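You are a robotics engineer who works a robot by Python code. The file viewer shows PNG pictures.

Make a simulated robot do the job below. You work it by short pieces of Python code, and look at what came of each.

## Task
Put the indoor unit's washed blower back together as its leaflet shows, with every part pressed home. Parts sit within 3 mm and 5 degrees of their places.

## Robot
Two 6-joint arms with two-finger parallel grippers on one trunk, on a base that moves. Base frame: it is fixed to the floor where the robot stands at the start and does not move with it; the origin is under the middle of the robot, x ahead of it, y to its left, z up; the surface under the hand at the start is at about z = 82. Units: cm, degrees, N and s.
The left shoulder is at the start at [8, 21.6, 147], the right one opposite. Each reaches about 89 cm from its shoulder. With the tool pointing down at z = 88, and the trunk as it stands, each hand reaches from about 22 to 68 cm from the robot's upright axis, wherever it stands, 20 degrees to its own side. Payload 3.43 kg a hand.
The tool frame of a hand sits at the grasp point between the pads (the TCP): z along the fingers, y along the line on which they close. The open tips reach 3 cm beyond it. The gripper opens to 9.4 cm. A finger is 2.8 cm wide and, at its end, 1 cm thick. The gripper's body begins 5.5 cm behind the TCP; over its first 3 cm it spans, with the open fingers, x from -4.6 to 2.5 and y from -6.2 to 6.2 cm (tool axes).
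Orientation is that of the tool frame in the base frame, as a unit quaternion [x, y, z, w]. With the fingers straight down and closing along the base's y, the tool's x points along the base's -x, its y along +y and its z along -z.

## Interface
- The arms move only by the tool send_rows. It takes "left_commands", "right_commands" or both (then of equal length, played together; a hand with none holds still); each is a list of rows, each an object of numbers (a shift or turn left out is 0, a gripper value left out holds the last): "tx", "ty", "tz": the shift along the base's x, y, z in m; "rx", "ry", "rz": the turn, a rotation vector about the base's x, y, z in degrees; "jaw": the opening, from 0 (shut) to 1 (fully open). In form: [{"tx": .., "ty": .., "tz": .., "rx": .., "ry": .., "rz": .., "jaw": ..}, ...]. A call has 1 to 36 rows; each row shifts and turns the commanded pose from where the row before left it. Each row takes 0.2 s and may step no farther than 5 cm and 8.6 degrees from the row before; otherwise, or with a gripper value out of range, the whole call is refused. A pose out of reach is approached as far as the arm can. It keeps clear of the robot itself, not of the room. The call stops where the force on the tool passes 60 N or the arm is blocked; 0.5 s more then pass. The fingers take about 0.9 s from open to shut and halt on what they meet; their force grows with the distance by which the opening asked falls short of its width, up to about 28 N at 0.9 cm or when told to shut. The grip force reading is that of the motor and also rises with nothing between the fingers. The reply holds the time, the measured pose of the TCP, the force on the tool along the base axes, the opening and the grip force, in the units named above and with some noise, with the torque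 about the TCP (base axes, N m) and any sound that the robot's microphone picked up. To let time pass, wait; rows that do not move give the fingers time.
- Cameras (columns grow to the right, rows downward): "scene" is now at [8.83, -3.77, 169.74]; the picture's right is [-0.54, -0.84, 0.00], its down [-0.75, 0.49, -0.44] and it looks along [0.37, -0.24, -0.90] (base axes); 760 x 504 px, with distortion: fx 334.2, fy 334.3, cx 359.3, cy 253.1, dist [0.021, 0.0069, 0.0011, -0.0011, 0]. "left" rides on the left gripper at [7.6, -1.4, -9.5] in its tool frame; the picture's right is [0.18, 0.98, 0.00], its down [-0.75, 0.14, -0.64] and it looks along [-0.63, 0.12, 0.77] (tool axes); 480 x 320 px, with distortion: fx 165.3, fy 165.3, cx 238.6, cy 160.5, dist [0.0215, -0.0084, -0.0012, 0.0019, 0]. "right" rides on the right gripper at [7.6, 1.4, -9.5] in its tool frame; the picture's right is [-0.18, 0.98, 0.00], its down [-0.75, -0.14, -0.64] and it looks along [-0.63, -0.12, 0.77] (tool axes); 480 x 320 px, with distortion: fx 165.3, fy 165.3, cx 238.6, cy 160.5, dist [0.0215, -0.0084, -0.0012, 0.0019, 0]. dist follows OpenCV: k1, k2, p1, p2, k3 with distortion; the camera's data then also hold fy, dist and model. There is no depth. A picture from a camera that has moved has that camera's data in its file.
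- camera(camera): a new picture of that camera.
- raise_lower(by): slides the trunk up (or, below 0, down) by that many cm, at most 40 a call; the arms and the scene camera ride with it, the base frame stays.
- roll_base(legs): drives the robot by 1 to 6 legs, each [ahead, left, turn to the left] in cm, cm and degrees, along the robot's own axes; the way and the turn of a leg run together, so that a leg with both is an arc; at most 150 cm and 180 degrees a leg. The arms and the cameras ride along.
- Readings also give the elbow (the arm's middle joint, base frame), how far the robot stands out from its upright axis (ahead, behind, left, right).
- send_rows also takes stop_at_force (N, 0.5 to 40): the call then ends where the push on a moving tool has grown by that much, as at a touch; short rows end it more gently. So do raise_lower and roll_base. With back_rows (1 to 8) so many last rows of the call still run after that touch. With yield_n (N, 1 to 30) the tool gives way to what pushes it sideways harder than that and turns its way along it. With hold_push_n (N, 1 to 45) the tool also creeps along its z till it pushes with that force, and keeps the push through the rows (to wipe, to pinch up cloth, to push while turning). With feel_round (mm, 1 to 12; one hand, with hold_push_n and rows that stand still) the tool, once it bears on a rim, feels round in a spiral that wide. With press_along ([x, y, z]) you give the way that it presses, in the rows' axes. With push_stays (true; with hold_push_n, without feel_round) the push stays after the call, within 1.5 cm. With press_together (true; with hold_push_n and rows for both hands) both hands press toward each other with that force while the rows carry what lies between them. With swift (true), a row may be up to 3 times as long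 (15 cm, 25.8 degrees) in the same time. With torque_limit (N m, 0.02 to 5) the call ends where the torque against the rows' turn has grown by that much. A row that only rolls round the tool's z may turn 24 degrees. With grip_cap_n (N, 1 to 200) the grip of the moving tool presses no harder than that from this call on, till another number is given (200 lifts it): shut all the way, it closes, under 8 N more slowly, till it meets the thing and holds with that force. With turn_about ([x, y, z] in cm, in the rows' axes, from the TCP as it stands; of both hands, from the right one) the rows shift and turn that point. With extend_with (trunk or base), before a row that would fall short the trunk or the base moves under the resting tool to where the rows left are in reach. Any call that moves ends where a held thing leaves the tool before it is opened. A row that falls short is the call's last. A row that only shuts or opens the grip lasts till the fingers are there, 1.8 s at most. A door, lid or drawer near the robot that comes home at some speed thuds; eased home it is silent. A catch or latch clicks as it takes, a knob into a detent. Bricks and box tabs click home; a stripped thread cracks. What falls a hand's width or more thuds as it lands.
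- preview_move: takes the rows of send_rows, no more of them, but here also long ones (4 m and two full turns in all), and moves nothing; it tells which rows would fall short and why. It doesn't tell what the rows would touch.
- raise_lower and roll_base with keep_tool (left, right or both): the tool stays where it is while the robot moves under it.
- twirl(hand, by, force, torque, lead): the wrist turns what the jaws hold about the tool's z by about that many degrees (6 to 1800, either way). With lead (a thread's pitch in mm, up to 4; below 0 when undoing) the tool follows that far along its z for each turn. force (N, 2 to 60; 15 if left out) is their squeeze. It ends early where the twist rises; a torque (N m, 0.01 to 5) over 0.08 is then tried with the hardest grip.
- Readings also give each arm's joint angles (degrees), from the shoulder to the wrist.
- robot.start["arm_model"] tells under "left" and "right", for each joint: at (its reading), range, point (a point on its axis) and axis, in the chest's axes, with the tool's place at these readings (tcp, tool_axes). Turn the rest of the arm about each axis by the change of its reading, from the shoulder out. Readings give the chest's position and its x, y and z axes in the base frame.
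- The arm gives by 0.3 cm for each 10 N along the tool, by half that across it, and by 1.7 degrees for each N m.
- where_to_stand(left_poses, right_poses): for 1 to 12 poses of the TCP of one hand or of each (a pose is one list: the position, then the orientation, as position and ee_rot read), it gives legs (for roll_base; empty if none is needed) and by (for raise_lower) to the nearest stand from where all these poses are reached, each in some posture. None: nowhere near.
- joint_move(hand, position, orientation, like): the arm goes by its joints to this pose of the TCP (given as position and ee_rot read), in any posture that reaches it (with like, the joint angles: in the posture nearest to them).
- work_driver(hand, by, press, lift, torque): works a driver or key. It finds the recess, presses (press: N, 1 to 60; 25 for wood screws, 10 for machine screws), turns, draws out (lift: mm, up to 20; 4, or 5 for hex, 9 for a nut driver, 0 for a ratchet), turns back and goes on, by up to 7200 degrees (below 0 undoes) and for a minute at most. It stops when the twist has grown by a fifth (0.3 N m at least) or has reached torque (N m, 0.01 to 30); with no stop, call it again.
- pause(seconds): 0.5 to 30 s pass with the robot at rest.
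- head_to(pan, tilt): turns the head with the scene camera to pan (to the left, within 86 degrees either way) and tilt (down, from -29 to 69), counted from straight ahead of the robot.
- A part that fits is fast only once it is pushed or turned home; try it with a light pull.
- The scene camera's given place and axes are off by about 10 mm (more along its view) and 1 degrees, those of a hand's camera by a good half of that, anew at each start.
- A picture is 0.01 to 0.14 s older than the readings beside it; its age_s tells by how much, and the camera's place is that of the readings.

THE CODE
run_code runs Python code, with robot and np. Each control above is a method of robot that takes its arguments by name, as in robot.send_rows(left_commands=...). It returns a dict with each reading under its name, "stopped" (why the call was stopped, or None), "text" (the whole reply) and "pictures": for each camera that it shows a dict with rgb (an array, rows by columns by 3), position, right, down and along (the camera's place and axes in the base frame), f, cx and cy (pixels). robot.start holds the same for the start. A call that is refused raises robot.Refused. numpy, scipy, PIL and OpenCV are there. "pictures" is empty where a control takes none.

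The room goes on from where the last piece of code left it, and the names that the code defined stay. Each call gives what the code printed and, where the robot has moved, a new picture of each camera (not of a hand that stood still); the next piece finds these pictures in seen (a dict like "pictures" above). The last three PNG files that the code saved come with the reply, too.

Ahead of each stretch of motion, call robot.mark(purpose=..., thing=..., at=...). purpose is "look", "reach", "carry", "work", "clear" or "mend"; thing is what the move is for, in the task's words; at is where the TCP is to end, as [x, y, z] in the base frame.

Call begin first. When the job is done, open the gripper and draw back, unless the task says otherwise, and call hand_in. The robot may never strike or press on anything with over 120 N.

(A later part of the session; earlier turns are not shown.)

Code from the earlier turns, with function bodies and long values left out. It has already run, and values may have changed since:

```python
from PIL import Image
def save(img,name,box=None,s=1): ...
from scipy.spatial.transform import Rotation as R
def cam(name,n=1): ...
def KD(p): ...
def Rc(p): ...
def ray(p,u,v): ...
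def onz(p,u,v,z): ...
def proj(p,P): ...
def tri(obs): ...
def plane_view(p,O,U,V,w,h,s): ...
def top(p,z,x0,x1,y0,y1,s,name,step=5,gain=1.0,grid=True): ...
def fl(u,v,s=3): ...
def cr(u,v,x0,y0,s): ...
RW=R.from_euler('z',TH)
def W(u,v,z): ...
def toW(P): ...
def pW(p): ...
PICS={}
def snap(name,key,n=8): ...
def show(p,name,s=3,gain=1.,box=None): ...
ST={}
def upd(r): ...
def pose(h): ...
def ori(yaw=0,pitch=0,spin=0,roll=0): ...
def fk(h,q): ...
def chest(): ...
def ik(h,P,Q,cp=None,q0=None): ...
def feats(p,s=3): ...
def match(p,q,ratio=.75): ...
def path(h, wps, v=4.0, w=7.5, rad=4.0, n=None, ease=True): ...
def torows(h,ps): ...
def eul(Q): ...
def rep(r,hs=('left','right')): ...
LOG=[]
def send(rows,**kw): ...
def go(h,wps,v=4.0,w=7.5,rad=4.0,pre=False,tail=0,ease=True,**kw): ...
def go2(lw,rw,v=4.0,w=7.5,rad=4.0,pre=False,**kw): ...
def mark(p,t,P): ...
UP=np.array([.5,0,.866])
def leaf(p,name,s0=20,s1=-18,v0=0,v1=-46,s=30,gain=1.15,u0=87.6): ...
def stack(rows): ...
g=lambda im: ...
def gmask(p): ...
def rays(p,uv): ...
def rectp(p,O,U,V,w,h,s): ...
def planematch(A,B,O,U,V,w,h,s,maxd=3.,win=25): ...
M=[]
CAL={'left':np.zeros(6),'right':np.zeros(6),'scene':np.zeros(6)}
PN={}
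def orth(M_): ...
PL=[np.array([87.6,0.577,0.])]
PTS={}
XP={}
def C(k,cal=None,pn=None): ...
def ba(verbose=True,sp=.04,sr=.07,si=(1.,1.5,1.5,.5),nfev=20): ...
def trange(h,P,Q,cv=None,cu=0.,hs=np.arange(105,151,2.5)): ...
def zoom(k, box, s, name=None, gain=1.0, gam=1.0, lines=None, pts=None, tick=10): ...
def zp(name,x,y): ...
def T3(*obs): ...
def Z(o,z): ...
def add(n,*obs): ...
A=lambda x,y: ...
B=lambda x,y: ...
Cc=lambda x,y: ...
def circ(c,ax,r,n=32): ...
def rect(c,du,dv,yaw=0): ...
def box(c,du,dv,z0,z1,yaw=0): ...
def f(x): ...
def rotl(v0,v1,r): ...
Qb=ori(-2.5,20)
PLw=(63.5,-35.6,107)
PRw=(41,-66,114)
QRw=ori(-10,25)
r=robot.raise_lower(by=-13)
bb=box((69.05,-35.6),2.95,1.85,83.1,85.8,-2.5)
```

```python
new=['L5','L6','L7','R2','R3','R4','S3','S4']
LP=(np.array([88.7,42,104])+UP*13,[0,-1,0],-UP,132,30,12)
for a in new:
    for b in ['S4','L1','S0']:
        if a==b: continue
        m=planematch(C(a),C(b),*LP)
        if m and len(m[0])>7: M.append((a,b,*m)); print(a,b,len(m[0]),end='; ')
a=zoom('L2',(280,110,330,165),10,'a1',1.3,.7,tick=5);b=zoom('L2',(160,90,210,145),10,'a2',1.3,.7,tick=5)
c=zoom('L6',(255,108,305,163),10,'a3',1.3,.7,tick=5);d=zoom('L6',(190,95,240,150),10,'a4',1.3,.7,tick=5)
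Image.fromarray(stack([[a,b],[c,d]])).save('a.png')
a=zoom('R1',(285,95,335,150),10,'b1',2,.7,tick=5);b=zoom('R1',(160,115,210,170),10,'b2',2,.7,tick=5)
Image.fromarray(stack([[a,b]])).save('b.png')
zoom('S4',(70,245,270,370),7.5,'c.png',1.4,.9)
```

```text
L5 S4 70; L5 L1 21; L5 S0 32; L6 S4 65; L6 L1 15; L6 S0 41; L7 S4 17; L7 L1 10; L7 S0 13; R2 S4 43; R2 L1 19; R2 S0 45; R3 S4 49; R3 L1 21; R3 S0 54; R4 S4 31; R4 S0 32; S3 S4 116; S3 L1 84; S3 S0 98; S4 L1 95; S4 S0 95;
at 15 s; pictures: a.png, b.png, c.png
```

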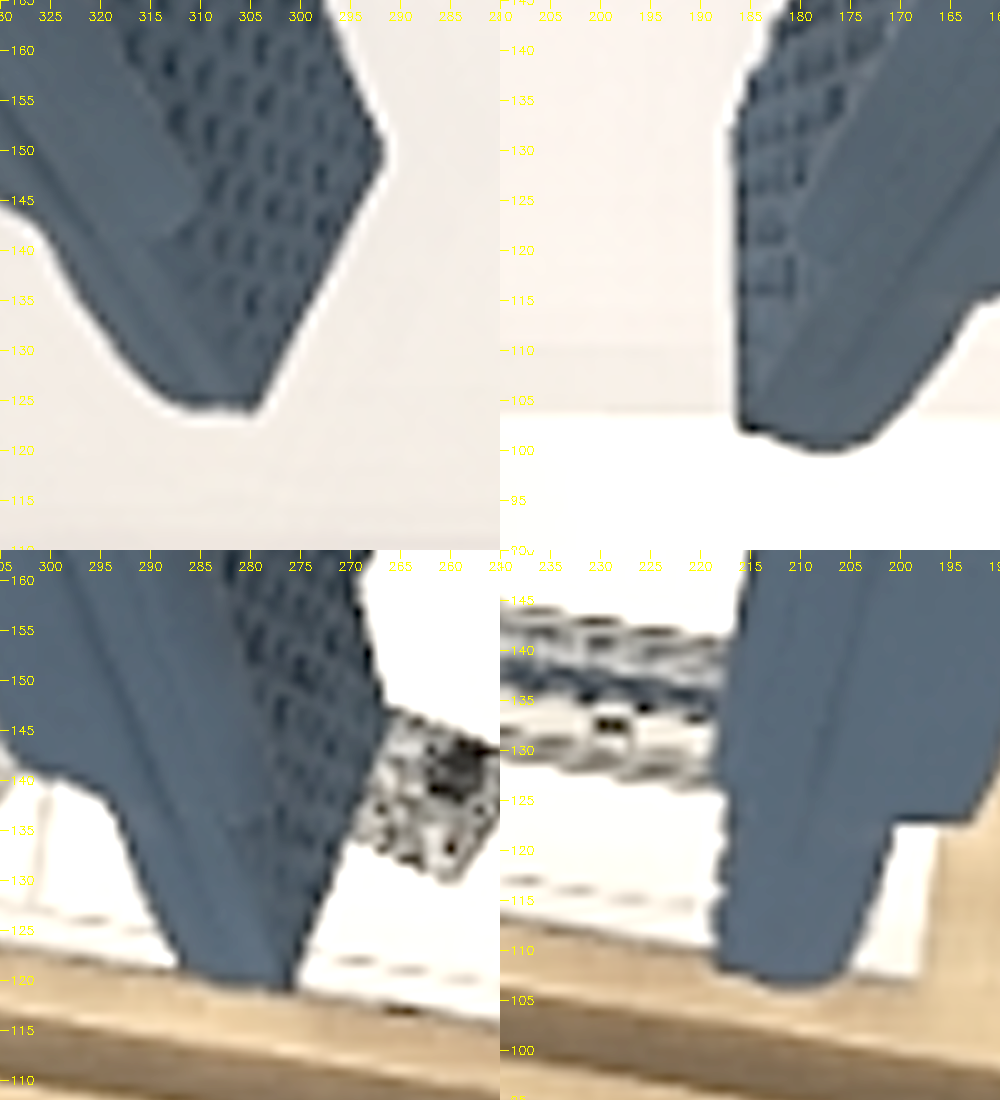

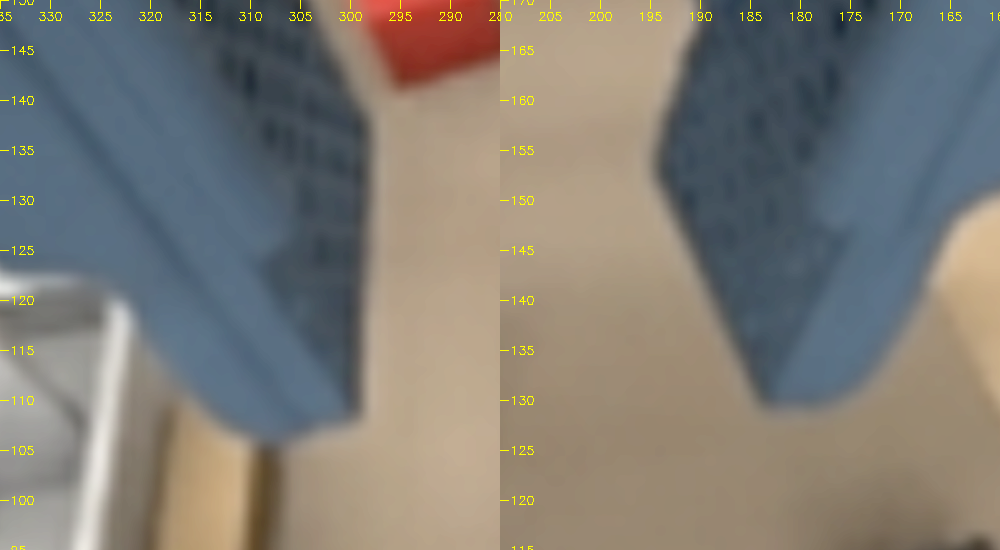

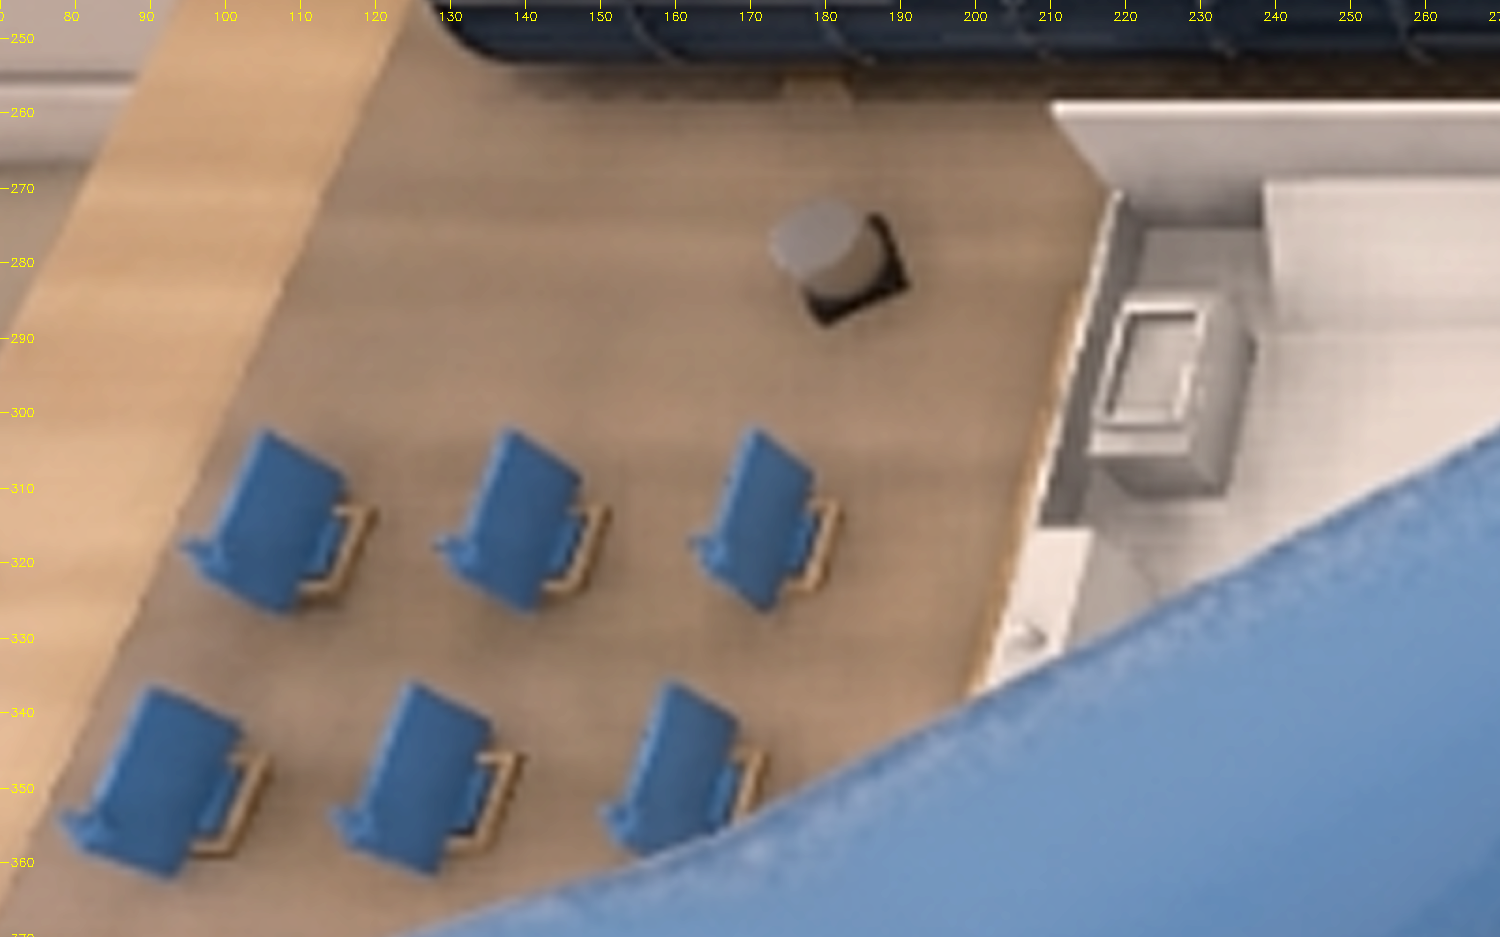

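```python
def rel(h,k,r):
    P=toW(r[h+'_position']);Q=RW.inv()*R.from_quat(r[h+'_ee_rot']);p=PICS[k]
    return Q.inv().apply(p['position']-P),Q.inv()*R.from_matrix(orth(Rc(p)))
for h,k,r_ in [('left','L0',robot.start),('left','L2',LOG[0]),('left','L3',LOG[1]),('left','L4',LOG[2]),('left','L5',LOG[3]),('left','L7',ST),('right','R0',robot.start),('right','R2',LOG[3]),('right','R4',ST)]:
    t,q=rel(h,k,r_); print(k,t.round(2),q.as_rotvec(degrees=True).round(2))
print(robot.start['pictures']['left']['position'],W(*PICS['L0']['position']))
print(seen['left']['position'],W(*PICS['L7']['position']),seen['left']['along'],W(*PICS['L7']['along']))
print(robot.camera(camera='left')['text'])
```

```text
L0 [ 7.72 -1.5  -9.4 ] [-33.35 -27.44  75.82]
L2 [ 7.69 -1.39 -9.42] [-33.14 -27.85  75.8 ]
L3 [ 7.72 -1.41 -9.63] [-33.31 -27.55  75.75]
L4 [ 7.67 -1.35 -9.52] [-33.09 -27.54  76.03]
L5 [ 7.65 -1.32 -9.5 ] [-33.07 -27.62  75.92]
L7 [ 7.51 -1.49 -9.26] [-33.14 -27.79  75.98]
R0 [ 7.5   1.23 -9.43] [-28.92 -35.04  96.07]
R2 [ 7.7   1.37 -9.47] [-29.04 -34.94  96.  ]
R4 [ 7.67  1.54 -9.51] [-28.97 -34.65  96.06]
[ 54.59  -4.51 123.03] [ 54.59  -4.51 123.03]
[ 48.06 -46.58 100.76] [ 48.06 -46.58 100.76] [ 0.8593 -0.0835 -0.5046] [ 0.8593 -0.0835 -0.5046]
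taken
at 15 s; pictures: none, as the robot has not moved
```

```python
def mount(sg):
    a=np.radians(10.7)*sg;b=np.radians(40)
    al=np.array([-np.sin(b)*np.cos(a),np.sin(b)*np.sin(a),np.cos(b)]);ri=np.array([np.sin(a),np.cos(a),0])
    return np.array([7.62,-1.41*sg,-9.48]),R.from_matrix(np.array([ri,np.cross(al,ri),al]).T)
MT={'left':mount(1),'right':mount(-1)}
for h in MT: print(MT[h][1].as_rotvec(degrees=True).round(2))
def tcp_of(p):
    t,q=MT[p['cam']]; Q=R.from_matrix(orth(Rc(p)))*q.inv(); return np.array(p['position'])-Q.apply(t),Q
for h in MT:
    p=dict(PICS[h[0].upper()+'0']); t,q=MT[h]; p['position']=t; p['right'],p['down'],p['along']=q.as_matrix().T; PICS['T'+h]=p
FG=[('left',9.43,1,1,zp('a1',260,411)),('left',9.43,1,-1,zp('a1',386,153)),('left',9.43,-1,1,zp('a2',238,431)),('left',9.43,-1,-1,zp('a2',233,128)),
('left',4.46,1,1,zp('a3',296,441)),('left',4.46,1,-1,zp('a3',387,170)),('left',4.46,-1,1,zp('a4',214,419)),
('right',9.4,1,1,zp('b1',362,417)),('right',9.4,1,-1,zp('b1',370,125)),('right',9.4,-1,1,zp('b2',262,407)),('right',9.4,-1,-1,zp('b2',154,168))]
for h,w,sy,sx,(k,u,v) in FG:
    o,d=ray(C('T'+h),u,v); print(h,w,sy,sx,(o+d*(3-o[2])/d[2]).round(2))
print(PICS['S1']['position'],PICS['S2']['position'])
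for k in ['L1','L2','L3','L4','L5','L6','L7']: P,Q=tcp_of(PICS[k]); print(k,P.round(2),eul(Q))
```

```text
[-33.31 -27.6   75.84]
[-28.99 -34.98  96.12]
left 9.43 1 1 [1.65 5.27 3.  ]
left 9.43 1 -1 [-1.11  5.3   3.  ]
left 9.43 -1 1 [ 1.64 -4.54  3.  ]
left 9.43 -1 -1 [-1.11 -4.52  3.  ]
left 4.46 1 1 [1.63 2.74 3.  ]
left 4.46 1 -1 [-1.16  2.83  3.  ]
left 4.46 -1 1 [ 1.64 -2.01  3.  ]
right 9.4 1 1 [1.67 5.08 3.  ]
right 9.4 1 -1 [-1.03  5.12  3.  ]
right 9.4 -1 1 [ 1.65 -4.41  3.  ]
right 9.4 -1 -1 [-0.96 -4.43  3.  ]
[ 10.50454809 -22.4594628  170.46      ] [ 10.50687571 -22.4182975  170.46      ]
L1 [ 62.04 -25.71 113.59] [-0.3 -0.2 -0.1]
L2 [ 86.81 -19.43 121.21] [-16.8  50.9  13.1]
L3 [ 81.65 -20.82 113.34] [-16.9  51.   13.2]
L4 [ 78.91 -25.1  103.86] [-16.7  50.3  12.9]
L5 [ 63.28 -35.48 107.33] [-2.5 19.8 -0.1]
L6 [ 66.55 -35.73 107.23] [-2.4 19.7 -0.1]
L7 [ 66.39 -35.83  94.45] [-2.6 20.  -0.1]
at 15 s; pictures: none, as the robot has not moved
```

```python
FP=[np.array([1.35,.08,3.0])]
import time
from scipy.sparse import lil_matrix
def ba(verbose=True,sp=.04,sr=.07,si=(1.,1.5,1.5,.5),nit=5):
    t0=time.time()
    keys=sorted({k for m in M for k in m[:2]}|{o[0] for v in PTS.values() for o in v})
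    cams=['left','right','scene']; names=[n for n in PTS if len(PTS[n])>1]
    X0=[tri([(C(k),u,v) for k,u,v in PTS[n]])[0] for n in names]
    x=np.r_[np.concatenate([CAL[c] for c in cams]),np.concatenate([PN.get(k,np.zeros(6)) for k in keys]),PL[0],FP[0],np.ravel(X0)]
    ci={c:np.arange(10*i,10*i+10) for i,c in enumerate(cams)}; ki={k:np.arange(30+6*i,36+6*i) for i,k in enumerate(keys)}
    o=30+6*len(keys); pi=np.arange(o,o+3); fi=np.arange(o+3,o+6); xi={n:np.arange(o+6+3*i,o+9+3*i) for i,n in enumerate(names)}
    cache={}
    def Cx(k,x):
        c=PICS[k]['cam']; a=x[ci[c]]; b=x[ki[k]] if k in ki else np.zeros(6); key=(k,a.tobytes(),b.tobytes())
        if key not in cache: cache[key]=C(k,{c:a},{k:b})
        return cache[key]
    B=[]
    for a,b,ua,ub in M:
        def f(x,a=a,b=b,ua=ua,ub=ub):
            pl=x[pi]; n=np.array([1,-pl[2],-pl[1]]); d0=pl[0]-pl[1]*104+pl[2]*23; A=Cx(a,x)
            d=rays(A,ua); oo=A['position']; P=oo+d*((d0-n@oo)/(d@n))[:,None]
            return (proj(Cx(b,x),P)-ub).ravel()
        B.append((a+b,f,np.unique(np.r_[ci[PICS[a]['cam']],ci[PICS[b]['cam']],ki[a],ki[b],pi]),min(1,(12/len(ua))**.5)/.3))
    for n in names:
        for k,u,v in PTS[n]:
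            B.append((n+'@'+k,lambda x,k=k,n=n,u=u,v=v:proj(Cx(k,x),x[xi[n]])[0]-[u,v],np.r_[ci[PICS[k]['cam']],ki[k],xi[n]],1/.4))
    for h,w,sy,sx,(k,u,v) in FG:
        B.append(('fg%s%g%+d%+d'%(h[0],w,sy,sx),lambda x,h=h,w=w,sy=sy,sx=sx,u=u,v=v:proj(Cx('T'+h,x),[sx*x[fi[0]],sy*(w/2+x[fi[1]]),x[fi[2]]])[0]-[u,v],np.r_[ci[h],fi],1/.4))
    pr=np.zeros(len(x)); mu=np.zeros(len(x))
    for c in cams: pr[ci[c]]=1/np.r_[np.array([.35]*3+[.45]*3)*(1.8 if c=='scene' else 1),si]**2
    for k in keys: pr[ki[k]]=1/np.array([sp]*3+[sr]*3)**2
    pr[fi]=1/np.array([.1,.1,.06])**2; mu[fi]=[1.35,.05,2.97]
    for it in range(nit):
        H=np.diag(pr+1e-9); g=pr*(x-mu); cost=float((pr*(x-mu)**2).sum())
        for nm,f,ix,w in B:
            r0=f(x); J=np.zeros((len(r0),len(ix)))
            for j,i in enumerate(ix):
                y=x.copy(); y[i]+=1e-3; J[:,j]=(f(y)-r0)/1e-3
            ww=w*w/np.sqrt(1+(r0/.8)**2); cost+=float((ww*r0*r0).sum())
            H[np.ix_(ix,ix)]+=J.T@(J*ww[:,None]); g[ix]+=J.T@(ww*r0)
        dx=np.linalg.solve(H,-g); x=x+dx
        if np.abs(dx).max()<.01: break
    sd=np.sqrt(np.diag(np.linalg.inv(H)))
    for c in cams: CAL[c]=x[ci[c]]; print(c,CAL[c].round(2),'+-',sd[ci[c]].round(2))
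    for k in keys: PN[k]=x[ki[k]]
    PL[0]=x[pi];FP[0]=x[fi]
    for n in names: XP[n]=x[xi[n]]
    print('plane',PL[0].round(3),'finger',FP[0].round(2),'cost',round(cost),'time',round(time.time()-t0))
    if verbose:
        print([(nm,f(x).round(1).tolist() if len(f(x))==2 else round(float(np.sqrt((f(x)**2).mean())),2)) for nm,f,ix,w in B if np.sqrt((f(x)**2).mean())>.5])
        print({k:PN[k].round(2).tolist() for k in keys if np.abs(PN[k]/np.array([sp]*3+[sr]*3)).max()>1.5})
add('stepT',('S4',70+822/7.5,245+237/7.5))
add('backL',('S4',70+1051/7.5,245+104/7.5))
ba()
for n,x in XP.items(): print(n,x.round(2))
```

```text
left [-0.5   0.64  0.16 -0.21  0.02 -0.49  1.23 -0.22  0.12  0.04] +- [0.02 0.04 0.07 0.09 0.06 0.05 0.18 0.19 0.2  0.04]
right [-0.07  0.19 -0.02 -0.27 -0.44  0.18  0.19  0.59 -0.51 -0.05] +- [0.04 0.05 0.1  0.11 0.11 0.05 0.33 0.37 0.34 0.09]
scene [ 0.16 -0.84  1.98 -0.61 -0.15  0.27  0.63  0.83 -1.03  0.12] +- [0.13 0.16 0.24 0.1  0.07 0.06 0.26 0.5  0.51 0.15]
plane [88.811  0.577  0.004] finger [1.35 0.13 2.98] cost 539 time 4
[('L4S1', 0.74)]
{'L1': [0.02, -0.0, 0.07, 0.09, -0.09, -0.06], 'L3': [0.02, 0.06, -0.01, -0.11, 0.07, -0.15], 'L4': [0.0, -0.02, 0.08, 0.0, 0.09, 0.08], 'L6': [0.04, 0.01, -0.07, 0.04, -0.02, -0.01], 'L7': [0.0, 0.03, -0.07, 0.0, 0.06, 0.06], 'R0': [-0.04, 0.02, -0.04, -0.08, 0.15, 0.0], 'R4': [0.0, -0.04, 0.03, 0.01, -0.11, -0.11]}
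panL [ 59.46 -26.74  85.16]
pantabL [ 60.58 -24.43  83.41]
panc [ 62.08 -25.37  85.42]
orange [ 71.08 -58.33  88.23]
lk1m [ 74.67 -66.19  83.6 ]
lk2m [ 69.06 -68.29  83.58]
panR [ 60.77 -74.1   85.62]
pegR [ 36.85 -43.74  91.17]
sock6 [ 37.59 -37.35  83.92]
sock5 [ 37.68 -30.47  83.78]
sock4 [ 37.76 -23.45  83.66]
socksw [ 37.   -51.34  84.04]
sockst [ 33.24 -46.32  84.05]
backR [ 52.64 -55.03  91.37]
frontR [ 30.9  -54.68  86.32]
fork1 [ 47.85 -43.07  89.24]
fork2 [ 44.83 -43.25  88.61]
wallF [ 41.97 -54.18  89.11]
wallB [ 49.99 -54.19  89.22]
backL [53.41 10.73 91.3 ]
stepT [51.97 19.75 85.66]
swtip [ 49.47 -58.98  86.62]
at 15 s; pictures: none, as the robot has not moved
```

```python
l7=lambda x,y:('L7',330-x/8,160-y/8); l5=lambda x,y:('L5',400-x/6,120-y/6)
add('bFL',l7(657,397),l5(921,294),zp('b1',284,160) if 0 else ('L1',210-284/16,110-160/16),('S2',392+228/24,222+183/24))
add('bFR',l7(787,420),l5(988,307),('L1',210-413/16,110-190/16),('S2',392+376/24,222+186/24))
add('bNL',l7(601,682),l5(893,453),('L1',210-224/16,110-430/16),('S2',392+214/24,222+490/24))
add('bNR',l7(736,713),l5(960,467),('L1',210-362/16,110-463/16),('S2',392+362/24,222+492/24))
for n in ['bFL','bFR','bNL','bNR']: print(n,T3(*PTS[n]))
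s4=lambda x,y:('S4',70+x/7.5,245+y/7.5)
for a,b in [((95,121),(1122,297)),((187,103),(1210,297)),((215,210),(1182,425)),((122,232),(1093,425))]: print(T3(zp('c1',*a),s4(*b)))
print(T3(zp('c1',245,271),s4(1226,494)),T3(zp('c1',155,331),s4(1037,529)),T3(zp('c1',207,318),s4(1092,529)),T3(zp('c1',207,418),s4(1022,632)))
def pose(h):
    p=pW(robot.camera(camera=h)['pictures'][h]); p['cam']=h; return tcp_of(p)
print(pose('left')[0])
```

```text
bFL (array([ 70.77, -35.16,  85.82]), [[-0.2, 0.7], [-0.3, -0.0], [0.3, -0.1], [-0.0, 0.2]])
bFR (array([ 70.87, -37.09,  85.57]), [[0.3, 0.2], [-0.0, -0.1], [-0.1, 0.2], [0.1, 0.2]])
bNL (array([ 67.85, -35.  ,  83.2 ]), [[0.0, 0.4], [-0.2, 0.4], [-0.1, -0.1], [-0.1, 0.2]])
bNR (array([ 67.81, -36.91,  83.13]), [[0.3, 0.8], [-0.2, 0.1], [-0.1, -0.1], [-0.0, 0.3]])
(array([48.9 ,  8.95, 87.8 ]), [[0.1, 0.4], [0.0, -0.5]])
(array([48.27,  6.  , 88.52]), [[-0.1, -0.4], [-0.0, 0.4]])
(array([44.55,  6.23, 88.04]), [[0.0, 0.1], [0.0, -0.1]])
(array([45.15,  9.23, 87.16]), [[0.3, 0.7], [0.1, -0.9]])
(array([44.22,  6.45, 83.3 ]), [[-0.1, -0.2], [-0.0, 0.2]]) (array([40.69,  8.71, 90.07]), [[0.1, 0.2], [0.0, -0.2]]) (array([40.54,  7.16, 90.16]), [[-0.1, -0.2], [-0.0, 0.2]]) (array([37.26,  7.85, 91.3 ]), [[-0.1, -0.3], [-0.0, 0.4]])
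[ 66.38914551 -35.83072151  94.44886025]
at 15 s; pictures: none, as the robot has not moved
```

```python
def grip(h,w=0.,**kw):
    return send({h:[{'jaw':w/9.4}]},**kw)
Qb=ori(-3.2,20)
Pg=np.array([69.15,-36.0,84.75])-Qb.apply([0,0,3])
mark('reach','bearing block',Pg)
go('left',[(Pg+[-.3,0,3],Qb,3.8),(Pg,Qb,3.6)],v=[3,1.8])
print(pose('left')[0],Pg)
L8=snap('left','L8')
grip('left')
L9=snap('left','L9')
bb=box((69.32,-36.03),3.0,1.8,83.15,85.75,-3.2)
a=zoom('L8',(205,85,285,165),9,'a1',1.5,.6,lines=bb);b=zoom('L9',(205,85,285,165),9,'a2',1.5,.6)
Image.fromarray(stack([[a,b]])).save('a.png')
```

```text
t 16.4 stopped: None
  left [ 68.07 -35.71  87.37] ypr [-3.1 19.8 -0. ] F [-0.2  0.2  0.1] M [ 0.02  0.01 -0.02] w 3.62 gf 0.1 q [-34.2, 47.5, 0.0, 39.3, -10.9, -70.0, 33.7]
  >> left joints allow a turn about the tool's z of: [200.0, -130.0]
[ 68.07402377 -35.71364915  87.37309405] [ 68.12553944 -35.94272376  87.56907786]
t 17.8 stopped: None
  left [ 68.22 -35.47  87.24] ypr [-3.  19.8 -0.1] F [ 0.8 -0.4 -0.3] M [ 0.01  0.   -0.01] w 0.0 gf 19.5 q [-34.0, 47.9, 0.0, 38.5, -10.8, -69.5, 33.6]
  >> left joints allow a turn about the tool's z of: [200.0, -130.0]
at 18 s; pictures: scene, left, a.png
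```

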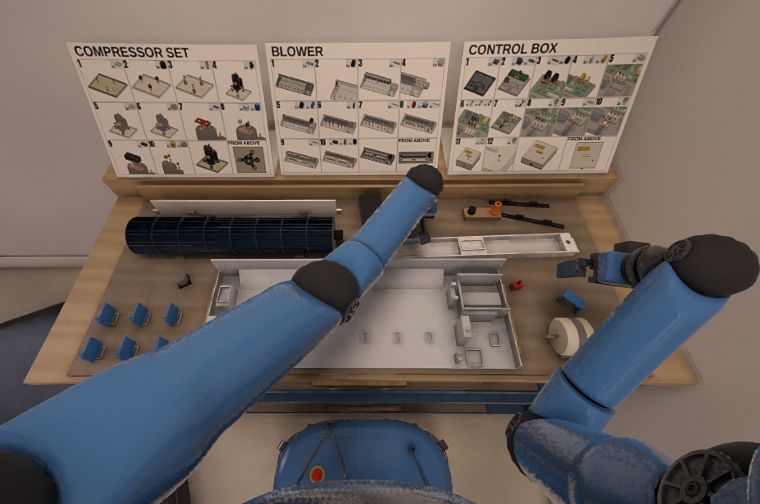

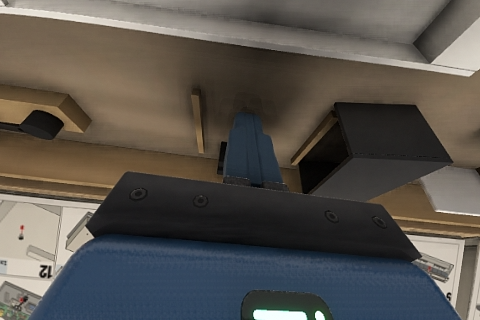

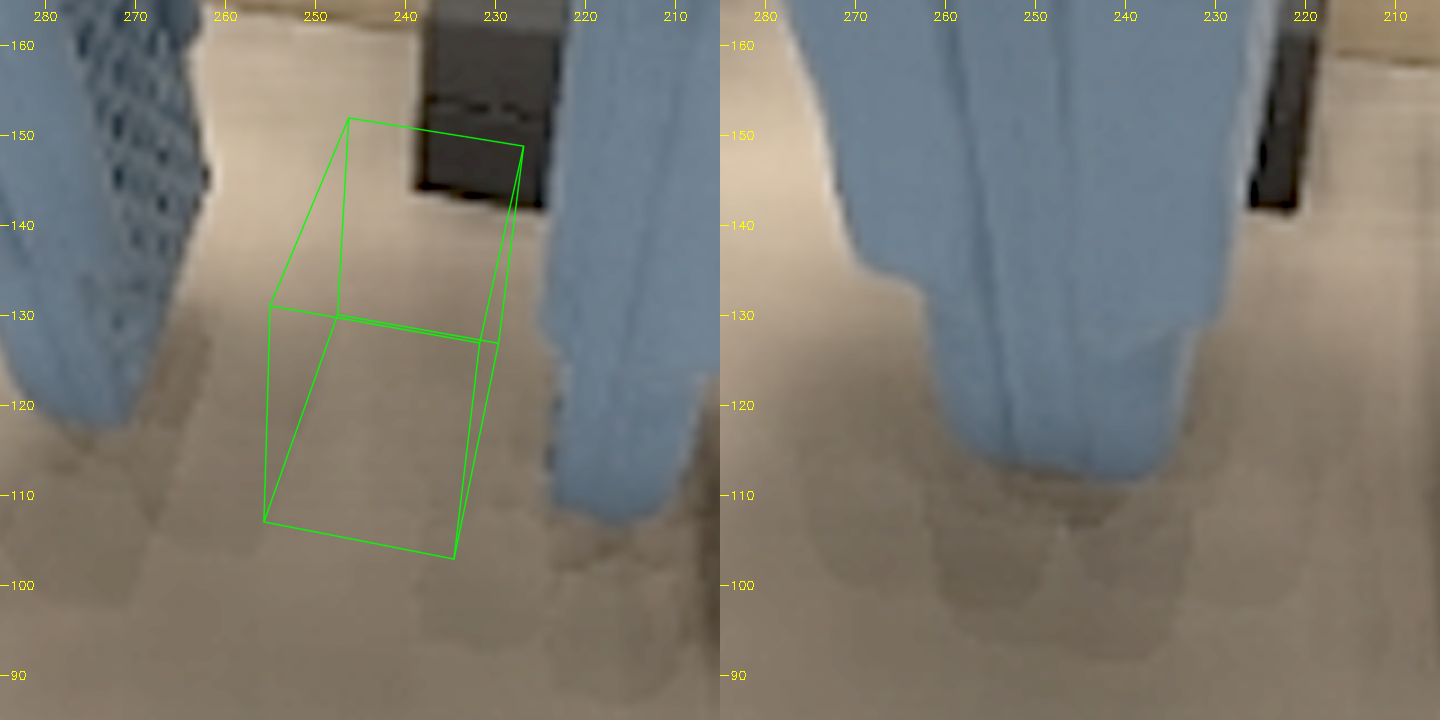

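```python
show(PICS['L7'],'a.png',3,1.3);show(PICS['L8'],'b.png',3,1.3)
S5=snap('scene','S5');R5=snap('right','R5')
a=zoom('R4',(380,60,480,150),7,'c1',2,.8);b=zoom('R5',(380,60,480,150),7,'c2',2,.8)
Image.fromarray(stack([[a,b]])).save('c.png')
print(Z(('L8',285-415/9,165-190/9),83.15),Z(('L9',285-577/9,165-212/9),83.15))
print(LOG[-2]['text']);print(LOG[-1]['text'])
```

```text
[ 73.36 -35.76  83.15] [ 73.3  -37.53  83.15]
time: 16.4
left_position: [60.2, -47.82, 87.49]
left_ee_rot: [0.117, 0.978, -0.021, 0.171]
left_force: [-0.2, 0.2, 0.1]
left_moment: [0.02, 0.01, -0.02]
left_width: 3.62
left_gripper_force: 0.1
left_joint angles: [-34.2, 47.5, 0.0, 39.3, -10.9, -70.0, 33.7]
left_elbow: [31.12, -23.59, 112.5]
right_position: [30.83, -72.99, 100.83]
right_ee_rot: [0.178, 0.96, -0.04, 0.214]
right_force: [-0.7, 0.5, 0.2]
right_moment: [0.01, -0.03, 0.01]
right_width: 9.4
right_gripper_force: 0.0
right_joint angles: [39.3, 6.7, 0.0, 131.2, 13.3, -115.1, -21.3]
right_elbow: [7.42, -51.5, 98.37]
left joints allow a turn about the tool's z of: [200.0, -130.0]
trunk travel left (down, up): [-67.1, 16.9]
robot x, y, heading: [-1.42, -22.8, -11.2]
stands out: [67.7, 33.8, 36.1, 49.7]
chest position: [-1.23, -22.48, 133.91]
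chest axes: [[0.9815, -0.1917, -0.0002], [0.1917, 0.9815, 0.0], [0.0002, -0.0001, 1.0]]
head pan, tilt: [0.0, 58.0]
time: 17.8
left_position: [60.38, -47.61, 87.33]
left_ee_rot: [0.117, 0.978, -0.02, 0.171]
left_force: [0.7, -0.5, -0.3]
left_mean force: [-0.01, -0.25, 0.08]
left_moment: [0.01, 0.0, -0.01]
left_width: 0.0
left_gripper_force: 19.5
left_joint angles: [-34.0, 47.9, 0.0, 38.5, -10.8, -69.5, 33.6]
left_elbow: [31.21, -23.62, 112.18]
right_position: [30.77, -73.04, 100.83]
right_ee_rot: [0.178, 0.96, -0.04, 0.214]
right_force: [0.2, 0.1, -0.2]
right_mean force: [-0.32, 0.19, 0.06]
right_moment: [0.03, -0.01, -0.03]
right_width: 9.4
right_gripper_force: 0.0
right_joint angles: [39.3, 6.7, 0.0, 131.2, 13.3, -115.1, -21.3]
right_elbow: [7.42, -51.5, 98.37]
left joints allow a turn about the tool's z of: [200.0, -130.0]
trunk travel left (down, up): [-67.1, 16.9]
robot x, y, heading: [-1.42, -22.81, -11.2]
stands out: [67.8, 33.8, 36.1, 49.7]
chest position: [-1.23, -22.5, 133.91]
chest axes: [[0.9815, -0.1917, -0.0002], [0.1917, 0.9815, 0.0001], [0.0002, -0.0002, 1.0]]
head pan, tilt: [0.0, 58.0]
at 18 s; pictures: a.png, b.png, c.png
```

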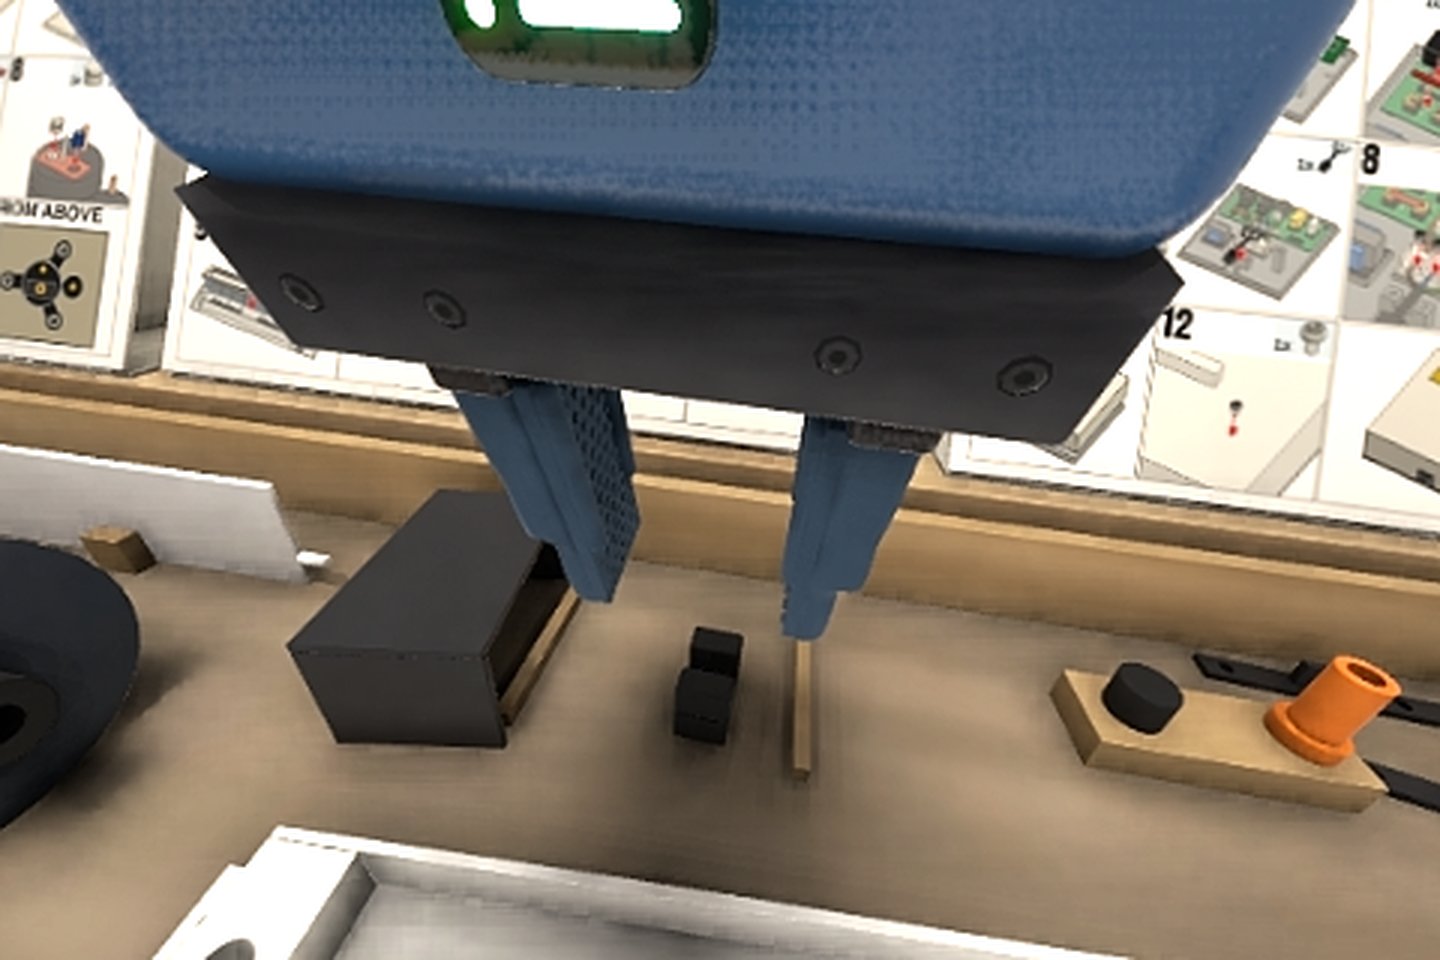

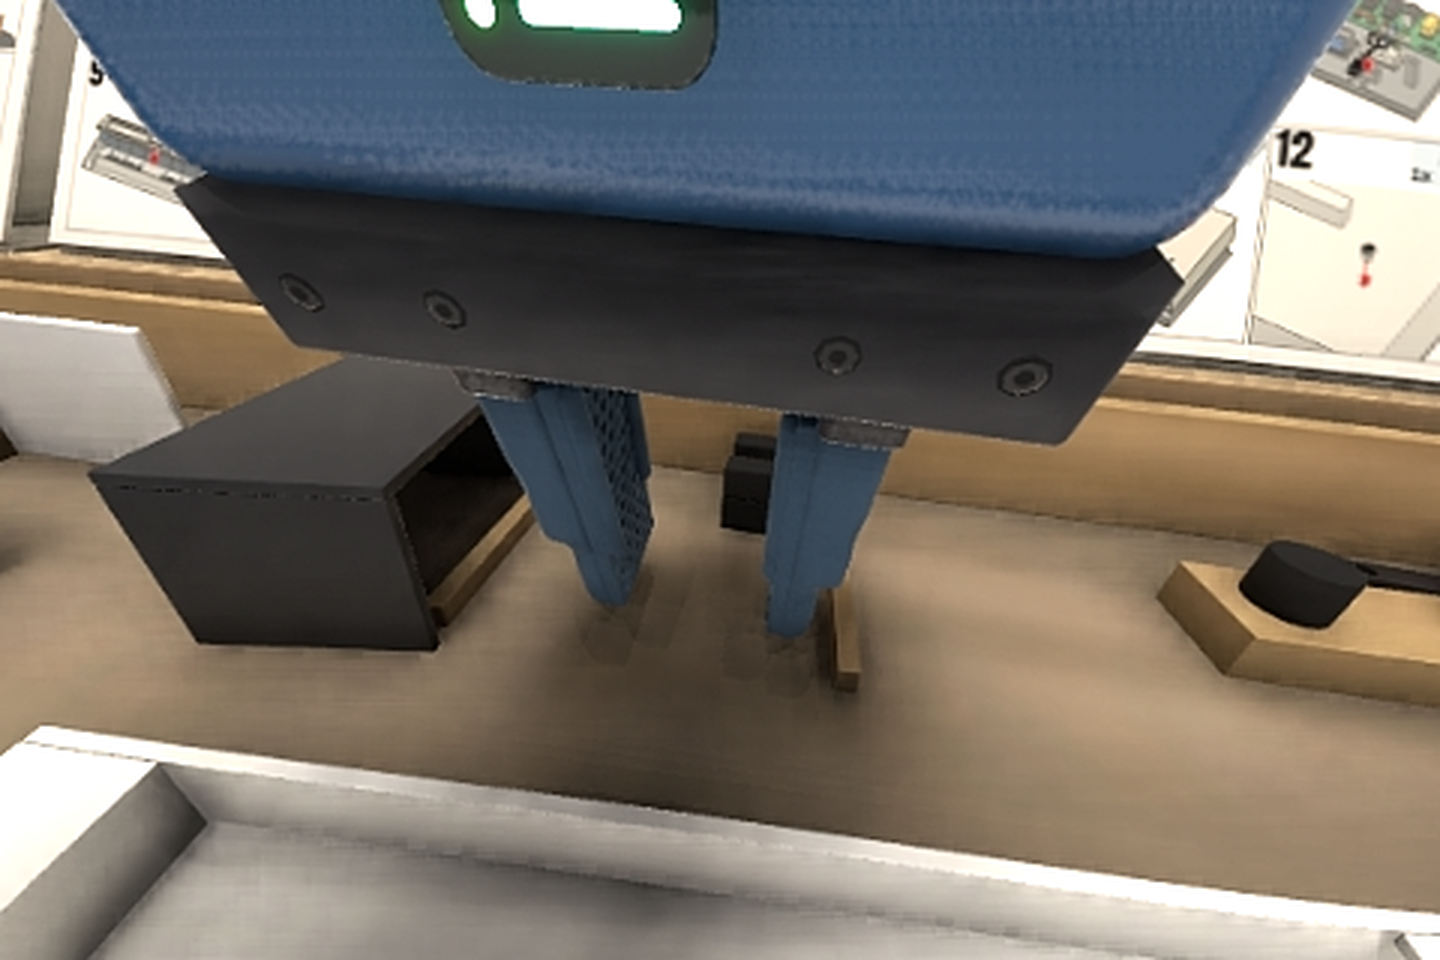

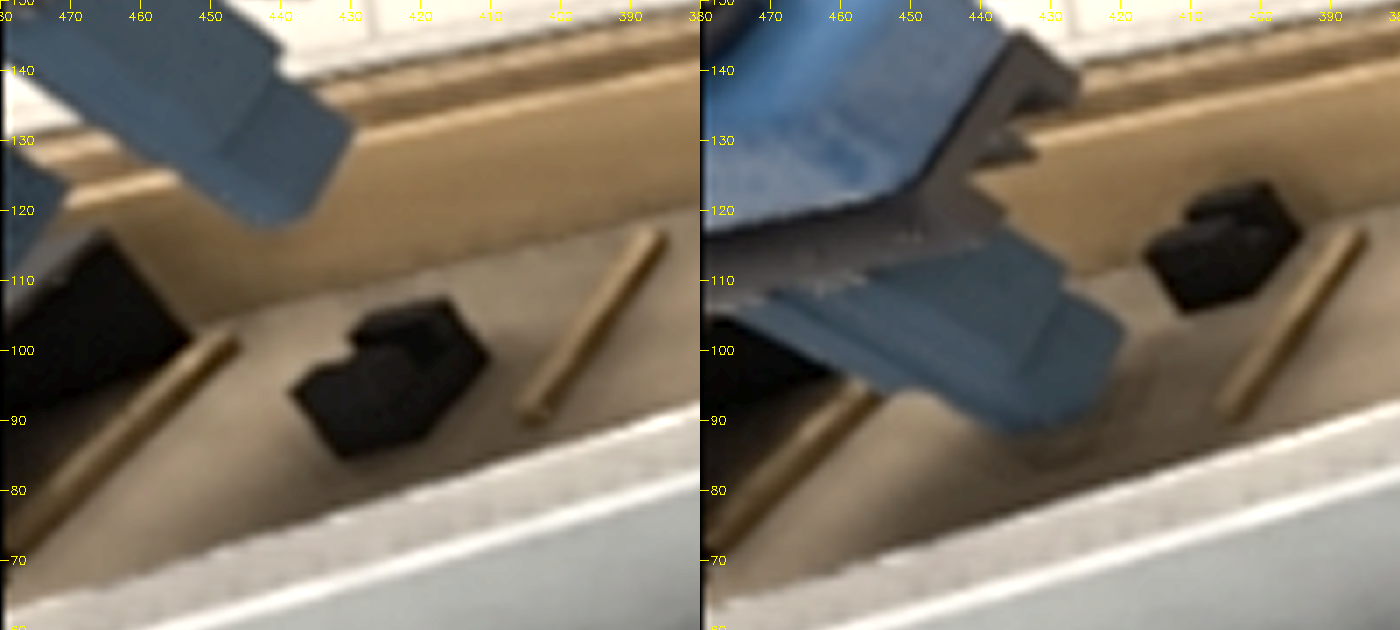

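```python
Qb=ori(-2.0,28)
Pg=np.array([74.6,-36.65,84.85])-Qb.apply([0,0,3])
print(ik('left',Pg,Qb,[3,-22.3,127]),ik('left',(45,7.6,96),Qb,[3,-22.3,127]),ik('left',(58,-15,98),Qb,[3,-22.3,127]))
mark('mend','bearing block',Pg)
r=robot.raise_lower(by=-7,keep_tool='left');upd(r);rep(r)
P0=pose('left')[0]
rows=[{'jaw':5.4/9.4}]+[{k:v for k,v in x.items() if k!='jaw'} for x in torows('left',path('left',[(Pg,Qb)],v=1.3,w=3))]+[{'tx':0.}]*2
send({'left':rows},stop_at_force=8)
print(pose('left')[0],Pg)
L10=snap('left','L10')
bb=box((74.83,-36.65),3.0,1.8,83.15,85.75,-2)
a=zoom('L10',(190,80,300,175),9,'a.png',1.5,.6,lines=bb)
```

```text
(array([-33.8,  54.3,   0. ,  36.5, -15.7, -67.3,  35.1]), 0.0, array([ 37.2, -18.4, 108.9])) (array([  19.9,   -0.5,    0. ,  143.2,   11.1, -115. ,  -14.4]), 0.38, array([14.2,  0.4, 90.7])) (array([ -20.2,   20.8,    0. ,  118.5,   -9.2, -112.3,   12.9]), 0.0, array([26.3, -6.4, 94.4]))
t 19.6 stopped: None
  left [ 68.19 -35.52  87.28] ypr [-3.  19.9 -0.1] F [ 0.1 -0.6 -0.5] M [-0.02  0.01  0.02] w 0.0 gf 19.2 q [-34.1, 46.7, 0.0, 53.5, -10.2, -83.1, 31.1]
  right [ 43.98 -65.86  93.82] ypr [-10.1  25.   -0.1] F [-0.  -0.3  0.8] M [-0.02  0.03  0.01] w 9.4 gf 0.0 q [39.2, 6.8, 0.0, 131.2, 13.2, -115.2, -21.2]
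t 23.1 stopped: None
  left [ 73.25 -36.74  87.62] ypr [-2.3 28.2  0.4] F [-0.4  0.2 -0.3] M [0.01 0.01 0.  ] w 5.36 gf 0.0 q [-33.9, 54.5, 0.0, 36.5, -16.0, -67.4, 35.2]
  >> left joints allow a turn about the tool's z of: [200.0, -130.0]
[ 73.24519276 -36.73773773  87.61558311] [ 73.19244328 -36.60084704  87.49884278]
at 23 s; pictures: scene, right, left, a.png
```

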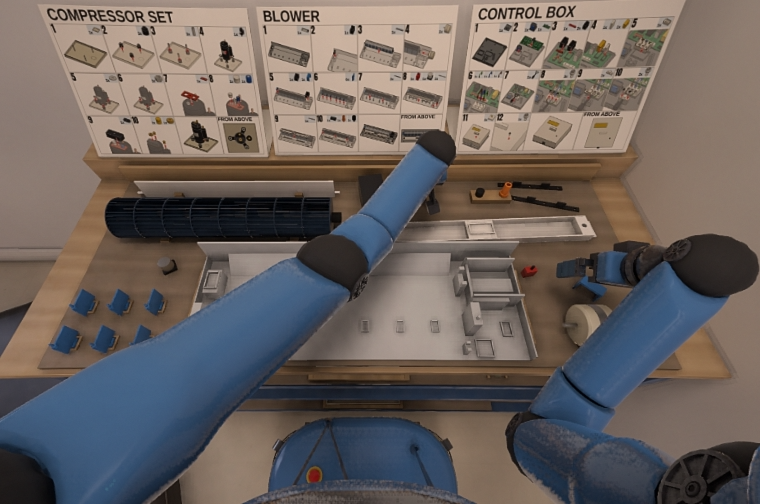

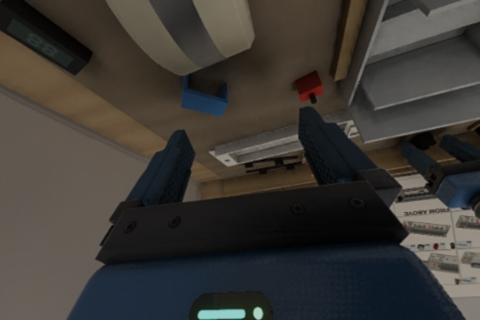

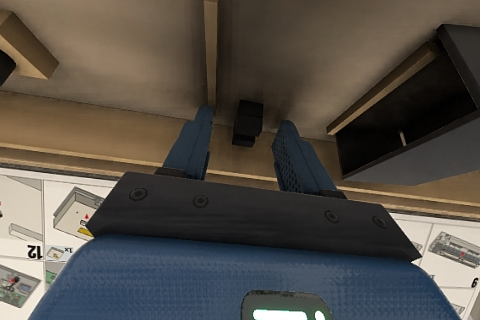

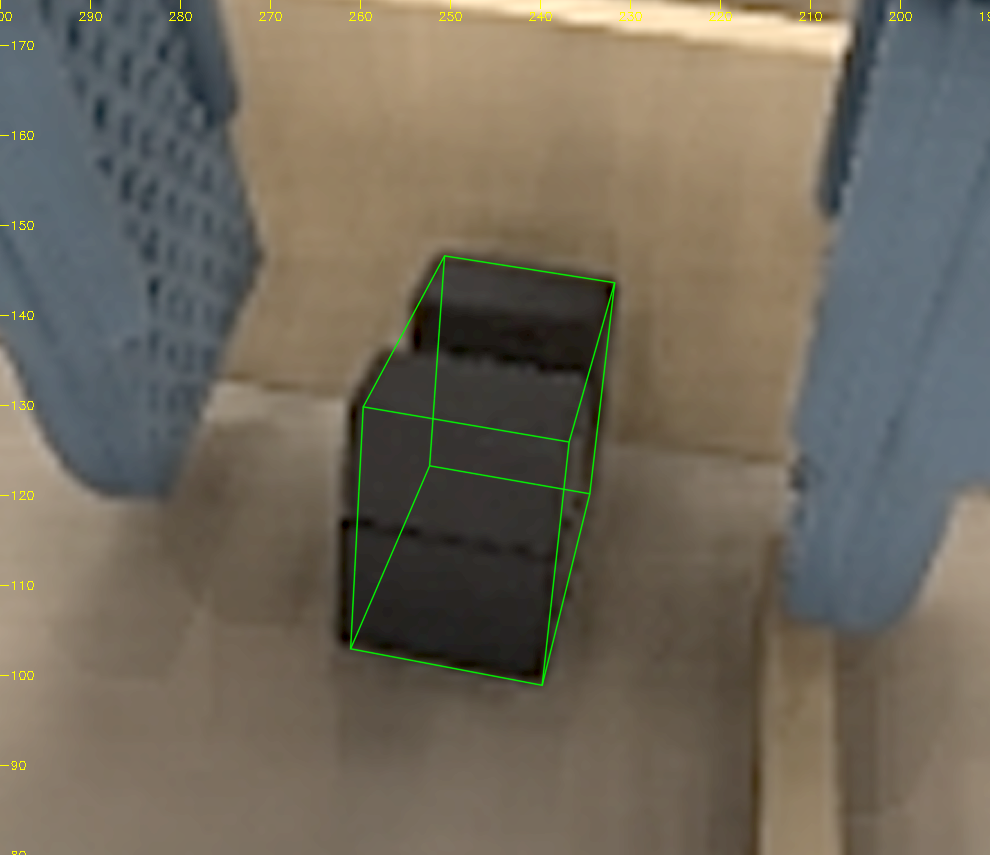

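```python
grip('left')
L11=snap('left','L11')
zoom('L11',(205,85,295,165),9,'a.png',1.5,.6,lines=bb)
```

```text
t 24.4 stopped: None
  left [ 73.25 -36.75  87.65] ypr [-2.3 28.2  0.4] F [-0.3  0.5  1.3] M [ 0.05 -0.04 -0.01] w 1.9 gf 27.9 q [-33.9, 54.5, 0.0, 36.5, -16.1, -67.4, 35.2]
  >> left joints allow a turn about the tool's z of: [200.0, -130.0]
at 24 s; pictures: scene, left, a.png
```

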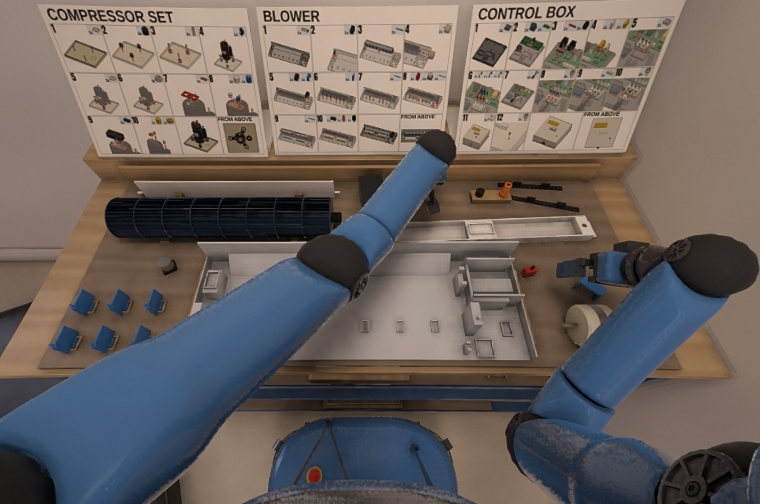

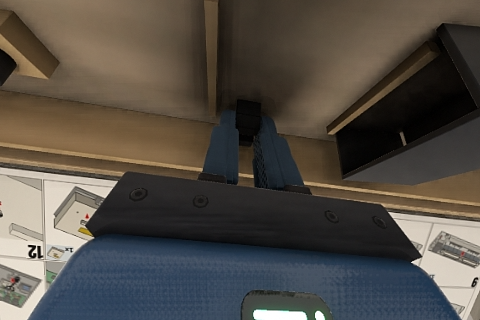

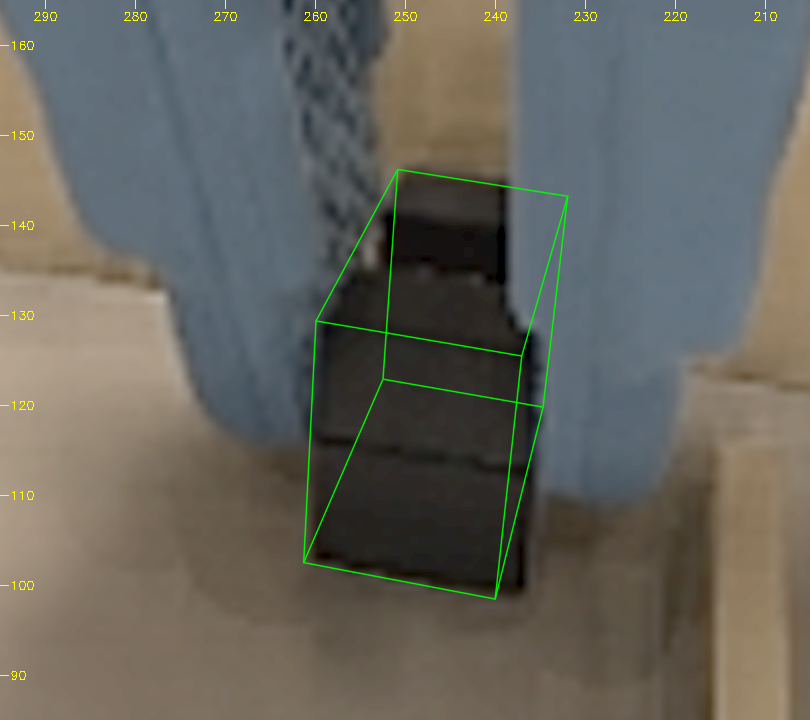

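```python
HELD={}
def hold(h,P,yaw=0,Qo=None):
    Pt,Qt=pose(h); Qo=R.from_euler('z',yaw,degrees=True) if Qo is None else Qo
    HELD[h]=(Qt.inv().apply(np.array(P,float)-Pt),Qt.inv()*Qo)
def objpose(h):
    Pt,Qt=pose(h); t,q=HELD[h]; return Pt+Qt.apply(t),Qt*q
def tool_for(h,P,yaw=0,Qo=None):
    Qo=R.from_euler('z',yaw,degrees=True) if Qo is None else Qo
    t,q=HELD[h]; Qt=Qo*q.inv(); return np.array(P,float)-Qt.apply(t),Qt
hold('left',(74.85,-36.8,83.15),-2.3)
HY=-0.55
mark('carry','bearing block',tool_for('left',(46.7,7.6,87.2),HY)[0])
r=robot.raise_lower(by=11);upd(r);rep(r)
S6=snap('scene','S6')
Ph,Qh=tool_for('left',(46.7,7.0,93.5),HY)
go('left',[(Ph,Qh)],v=4.6,tail=2)
print(objpose('left')[0])
L12=snap('left','L12')
zoom('L12',(150,0,350,130),7,'a.png',1.1,1,lines=[rect((46.7,7.6,87.8),3.8,2.9,HY)])
show(L12,'b.png',3)
```

```text
t 26.2 stopped: None
  left [ 73.16 -36.9   98.35] ypr [-2.2 28.1  0.4] F [ 0.2 -0.4 -0.6] M [ 0.02 -0.01  0.01] w 1.9 gf 27.9 q [-33.9, 54.8, 0.0, 35.8, -16.1, -67.1, 35.3]
  right [ 44.01 -65.9  104.79] ypr [-10.1  25.    0.1] F [-0.2 -0.5  0.3] M [-0.01 -0.02 -0.03] w 9.4 gf 0.0 q [39.3, 6.8, 0.0, 131.2, 13.3, -115.3, -21.3]
t 29.5 stopped: None
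  left [45.3   7.19 98.13] ypr [-0.4 28.3 -0. ] F [0.2 0.4 0. ] M [-0.04 -0.01 -0.03] w 1.9 gf 28.4 q [18.6, -9.6, 0.0, 133.7, 8.8, -96.9, -15.4]
  >> left joints allow a turn about the tool's z of: [150.0, -180.0]
[46.89630414  7.15955166 93.62418082]
at 30 s; pictures: scene, right, left, a.png, b.png
```

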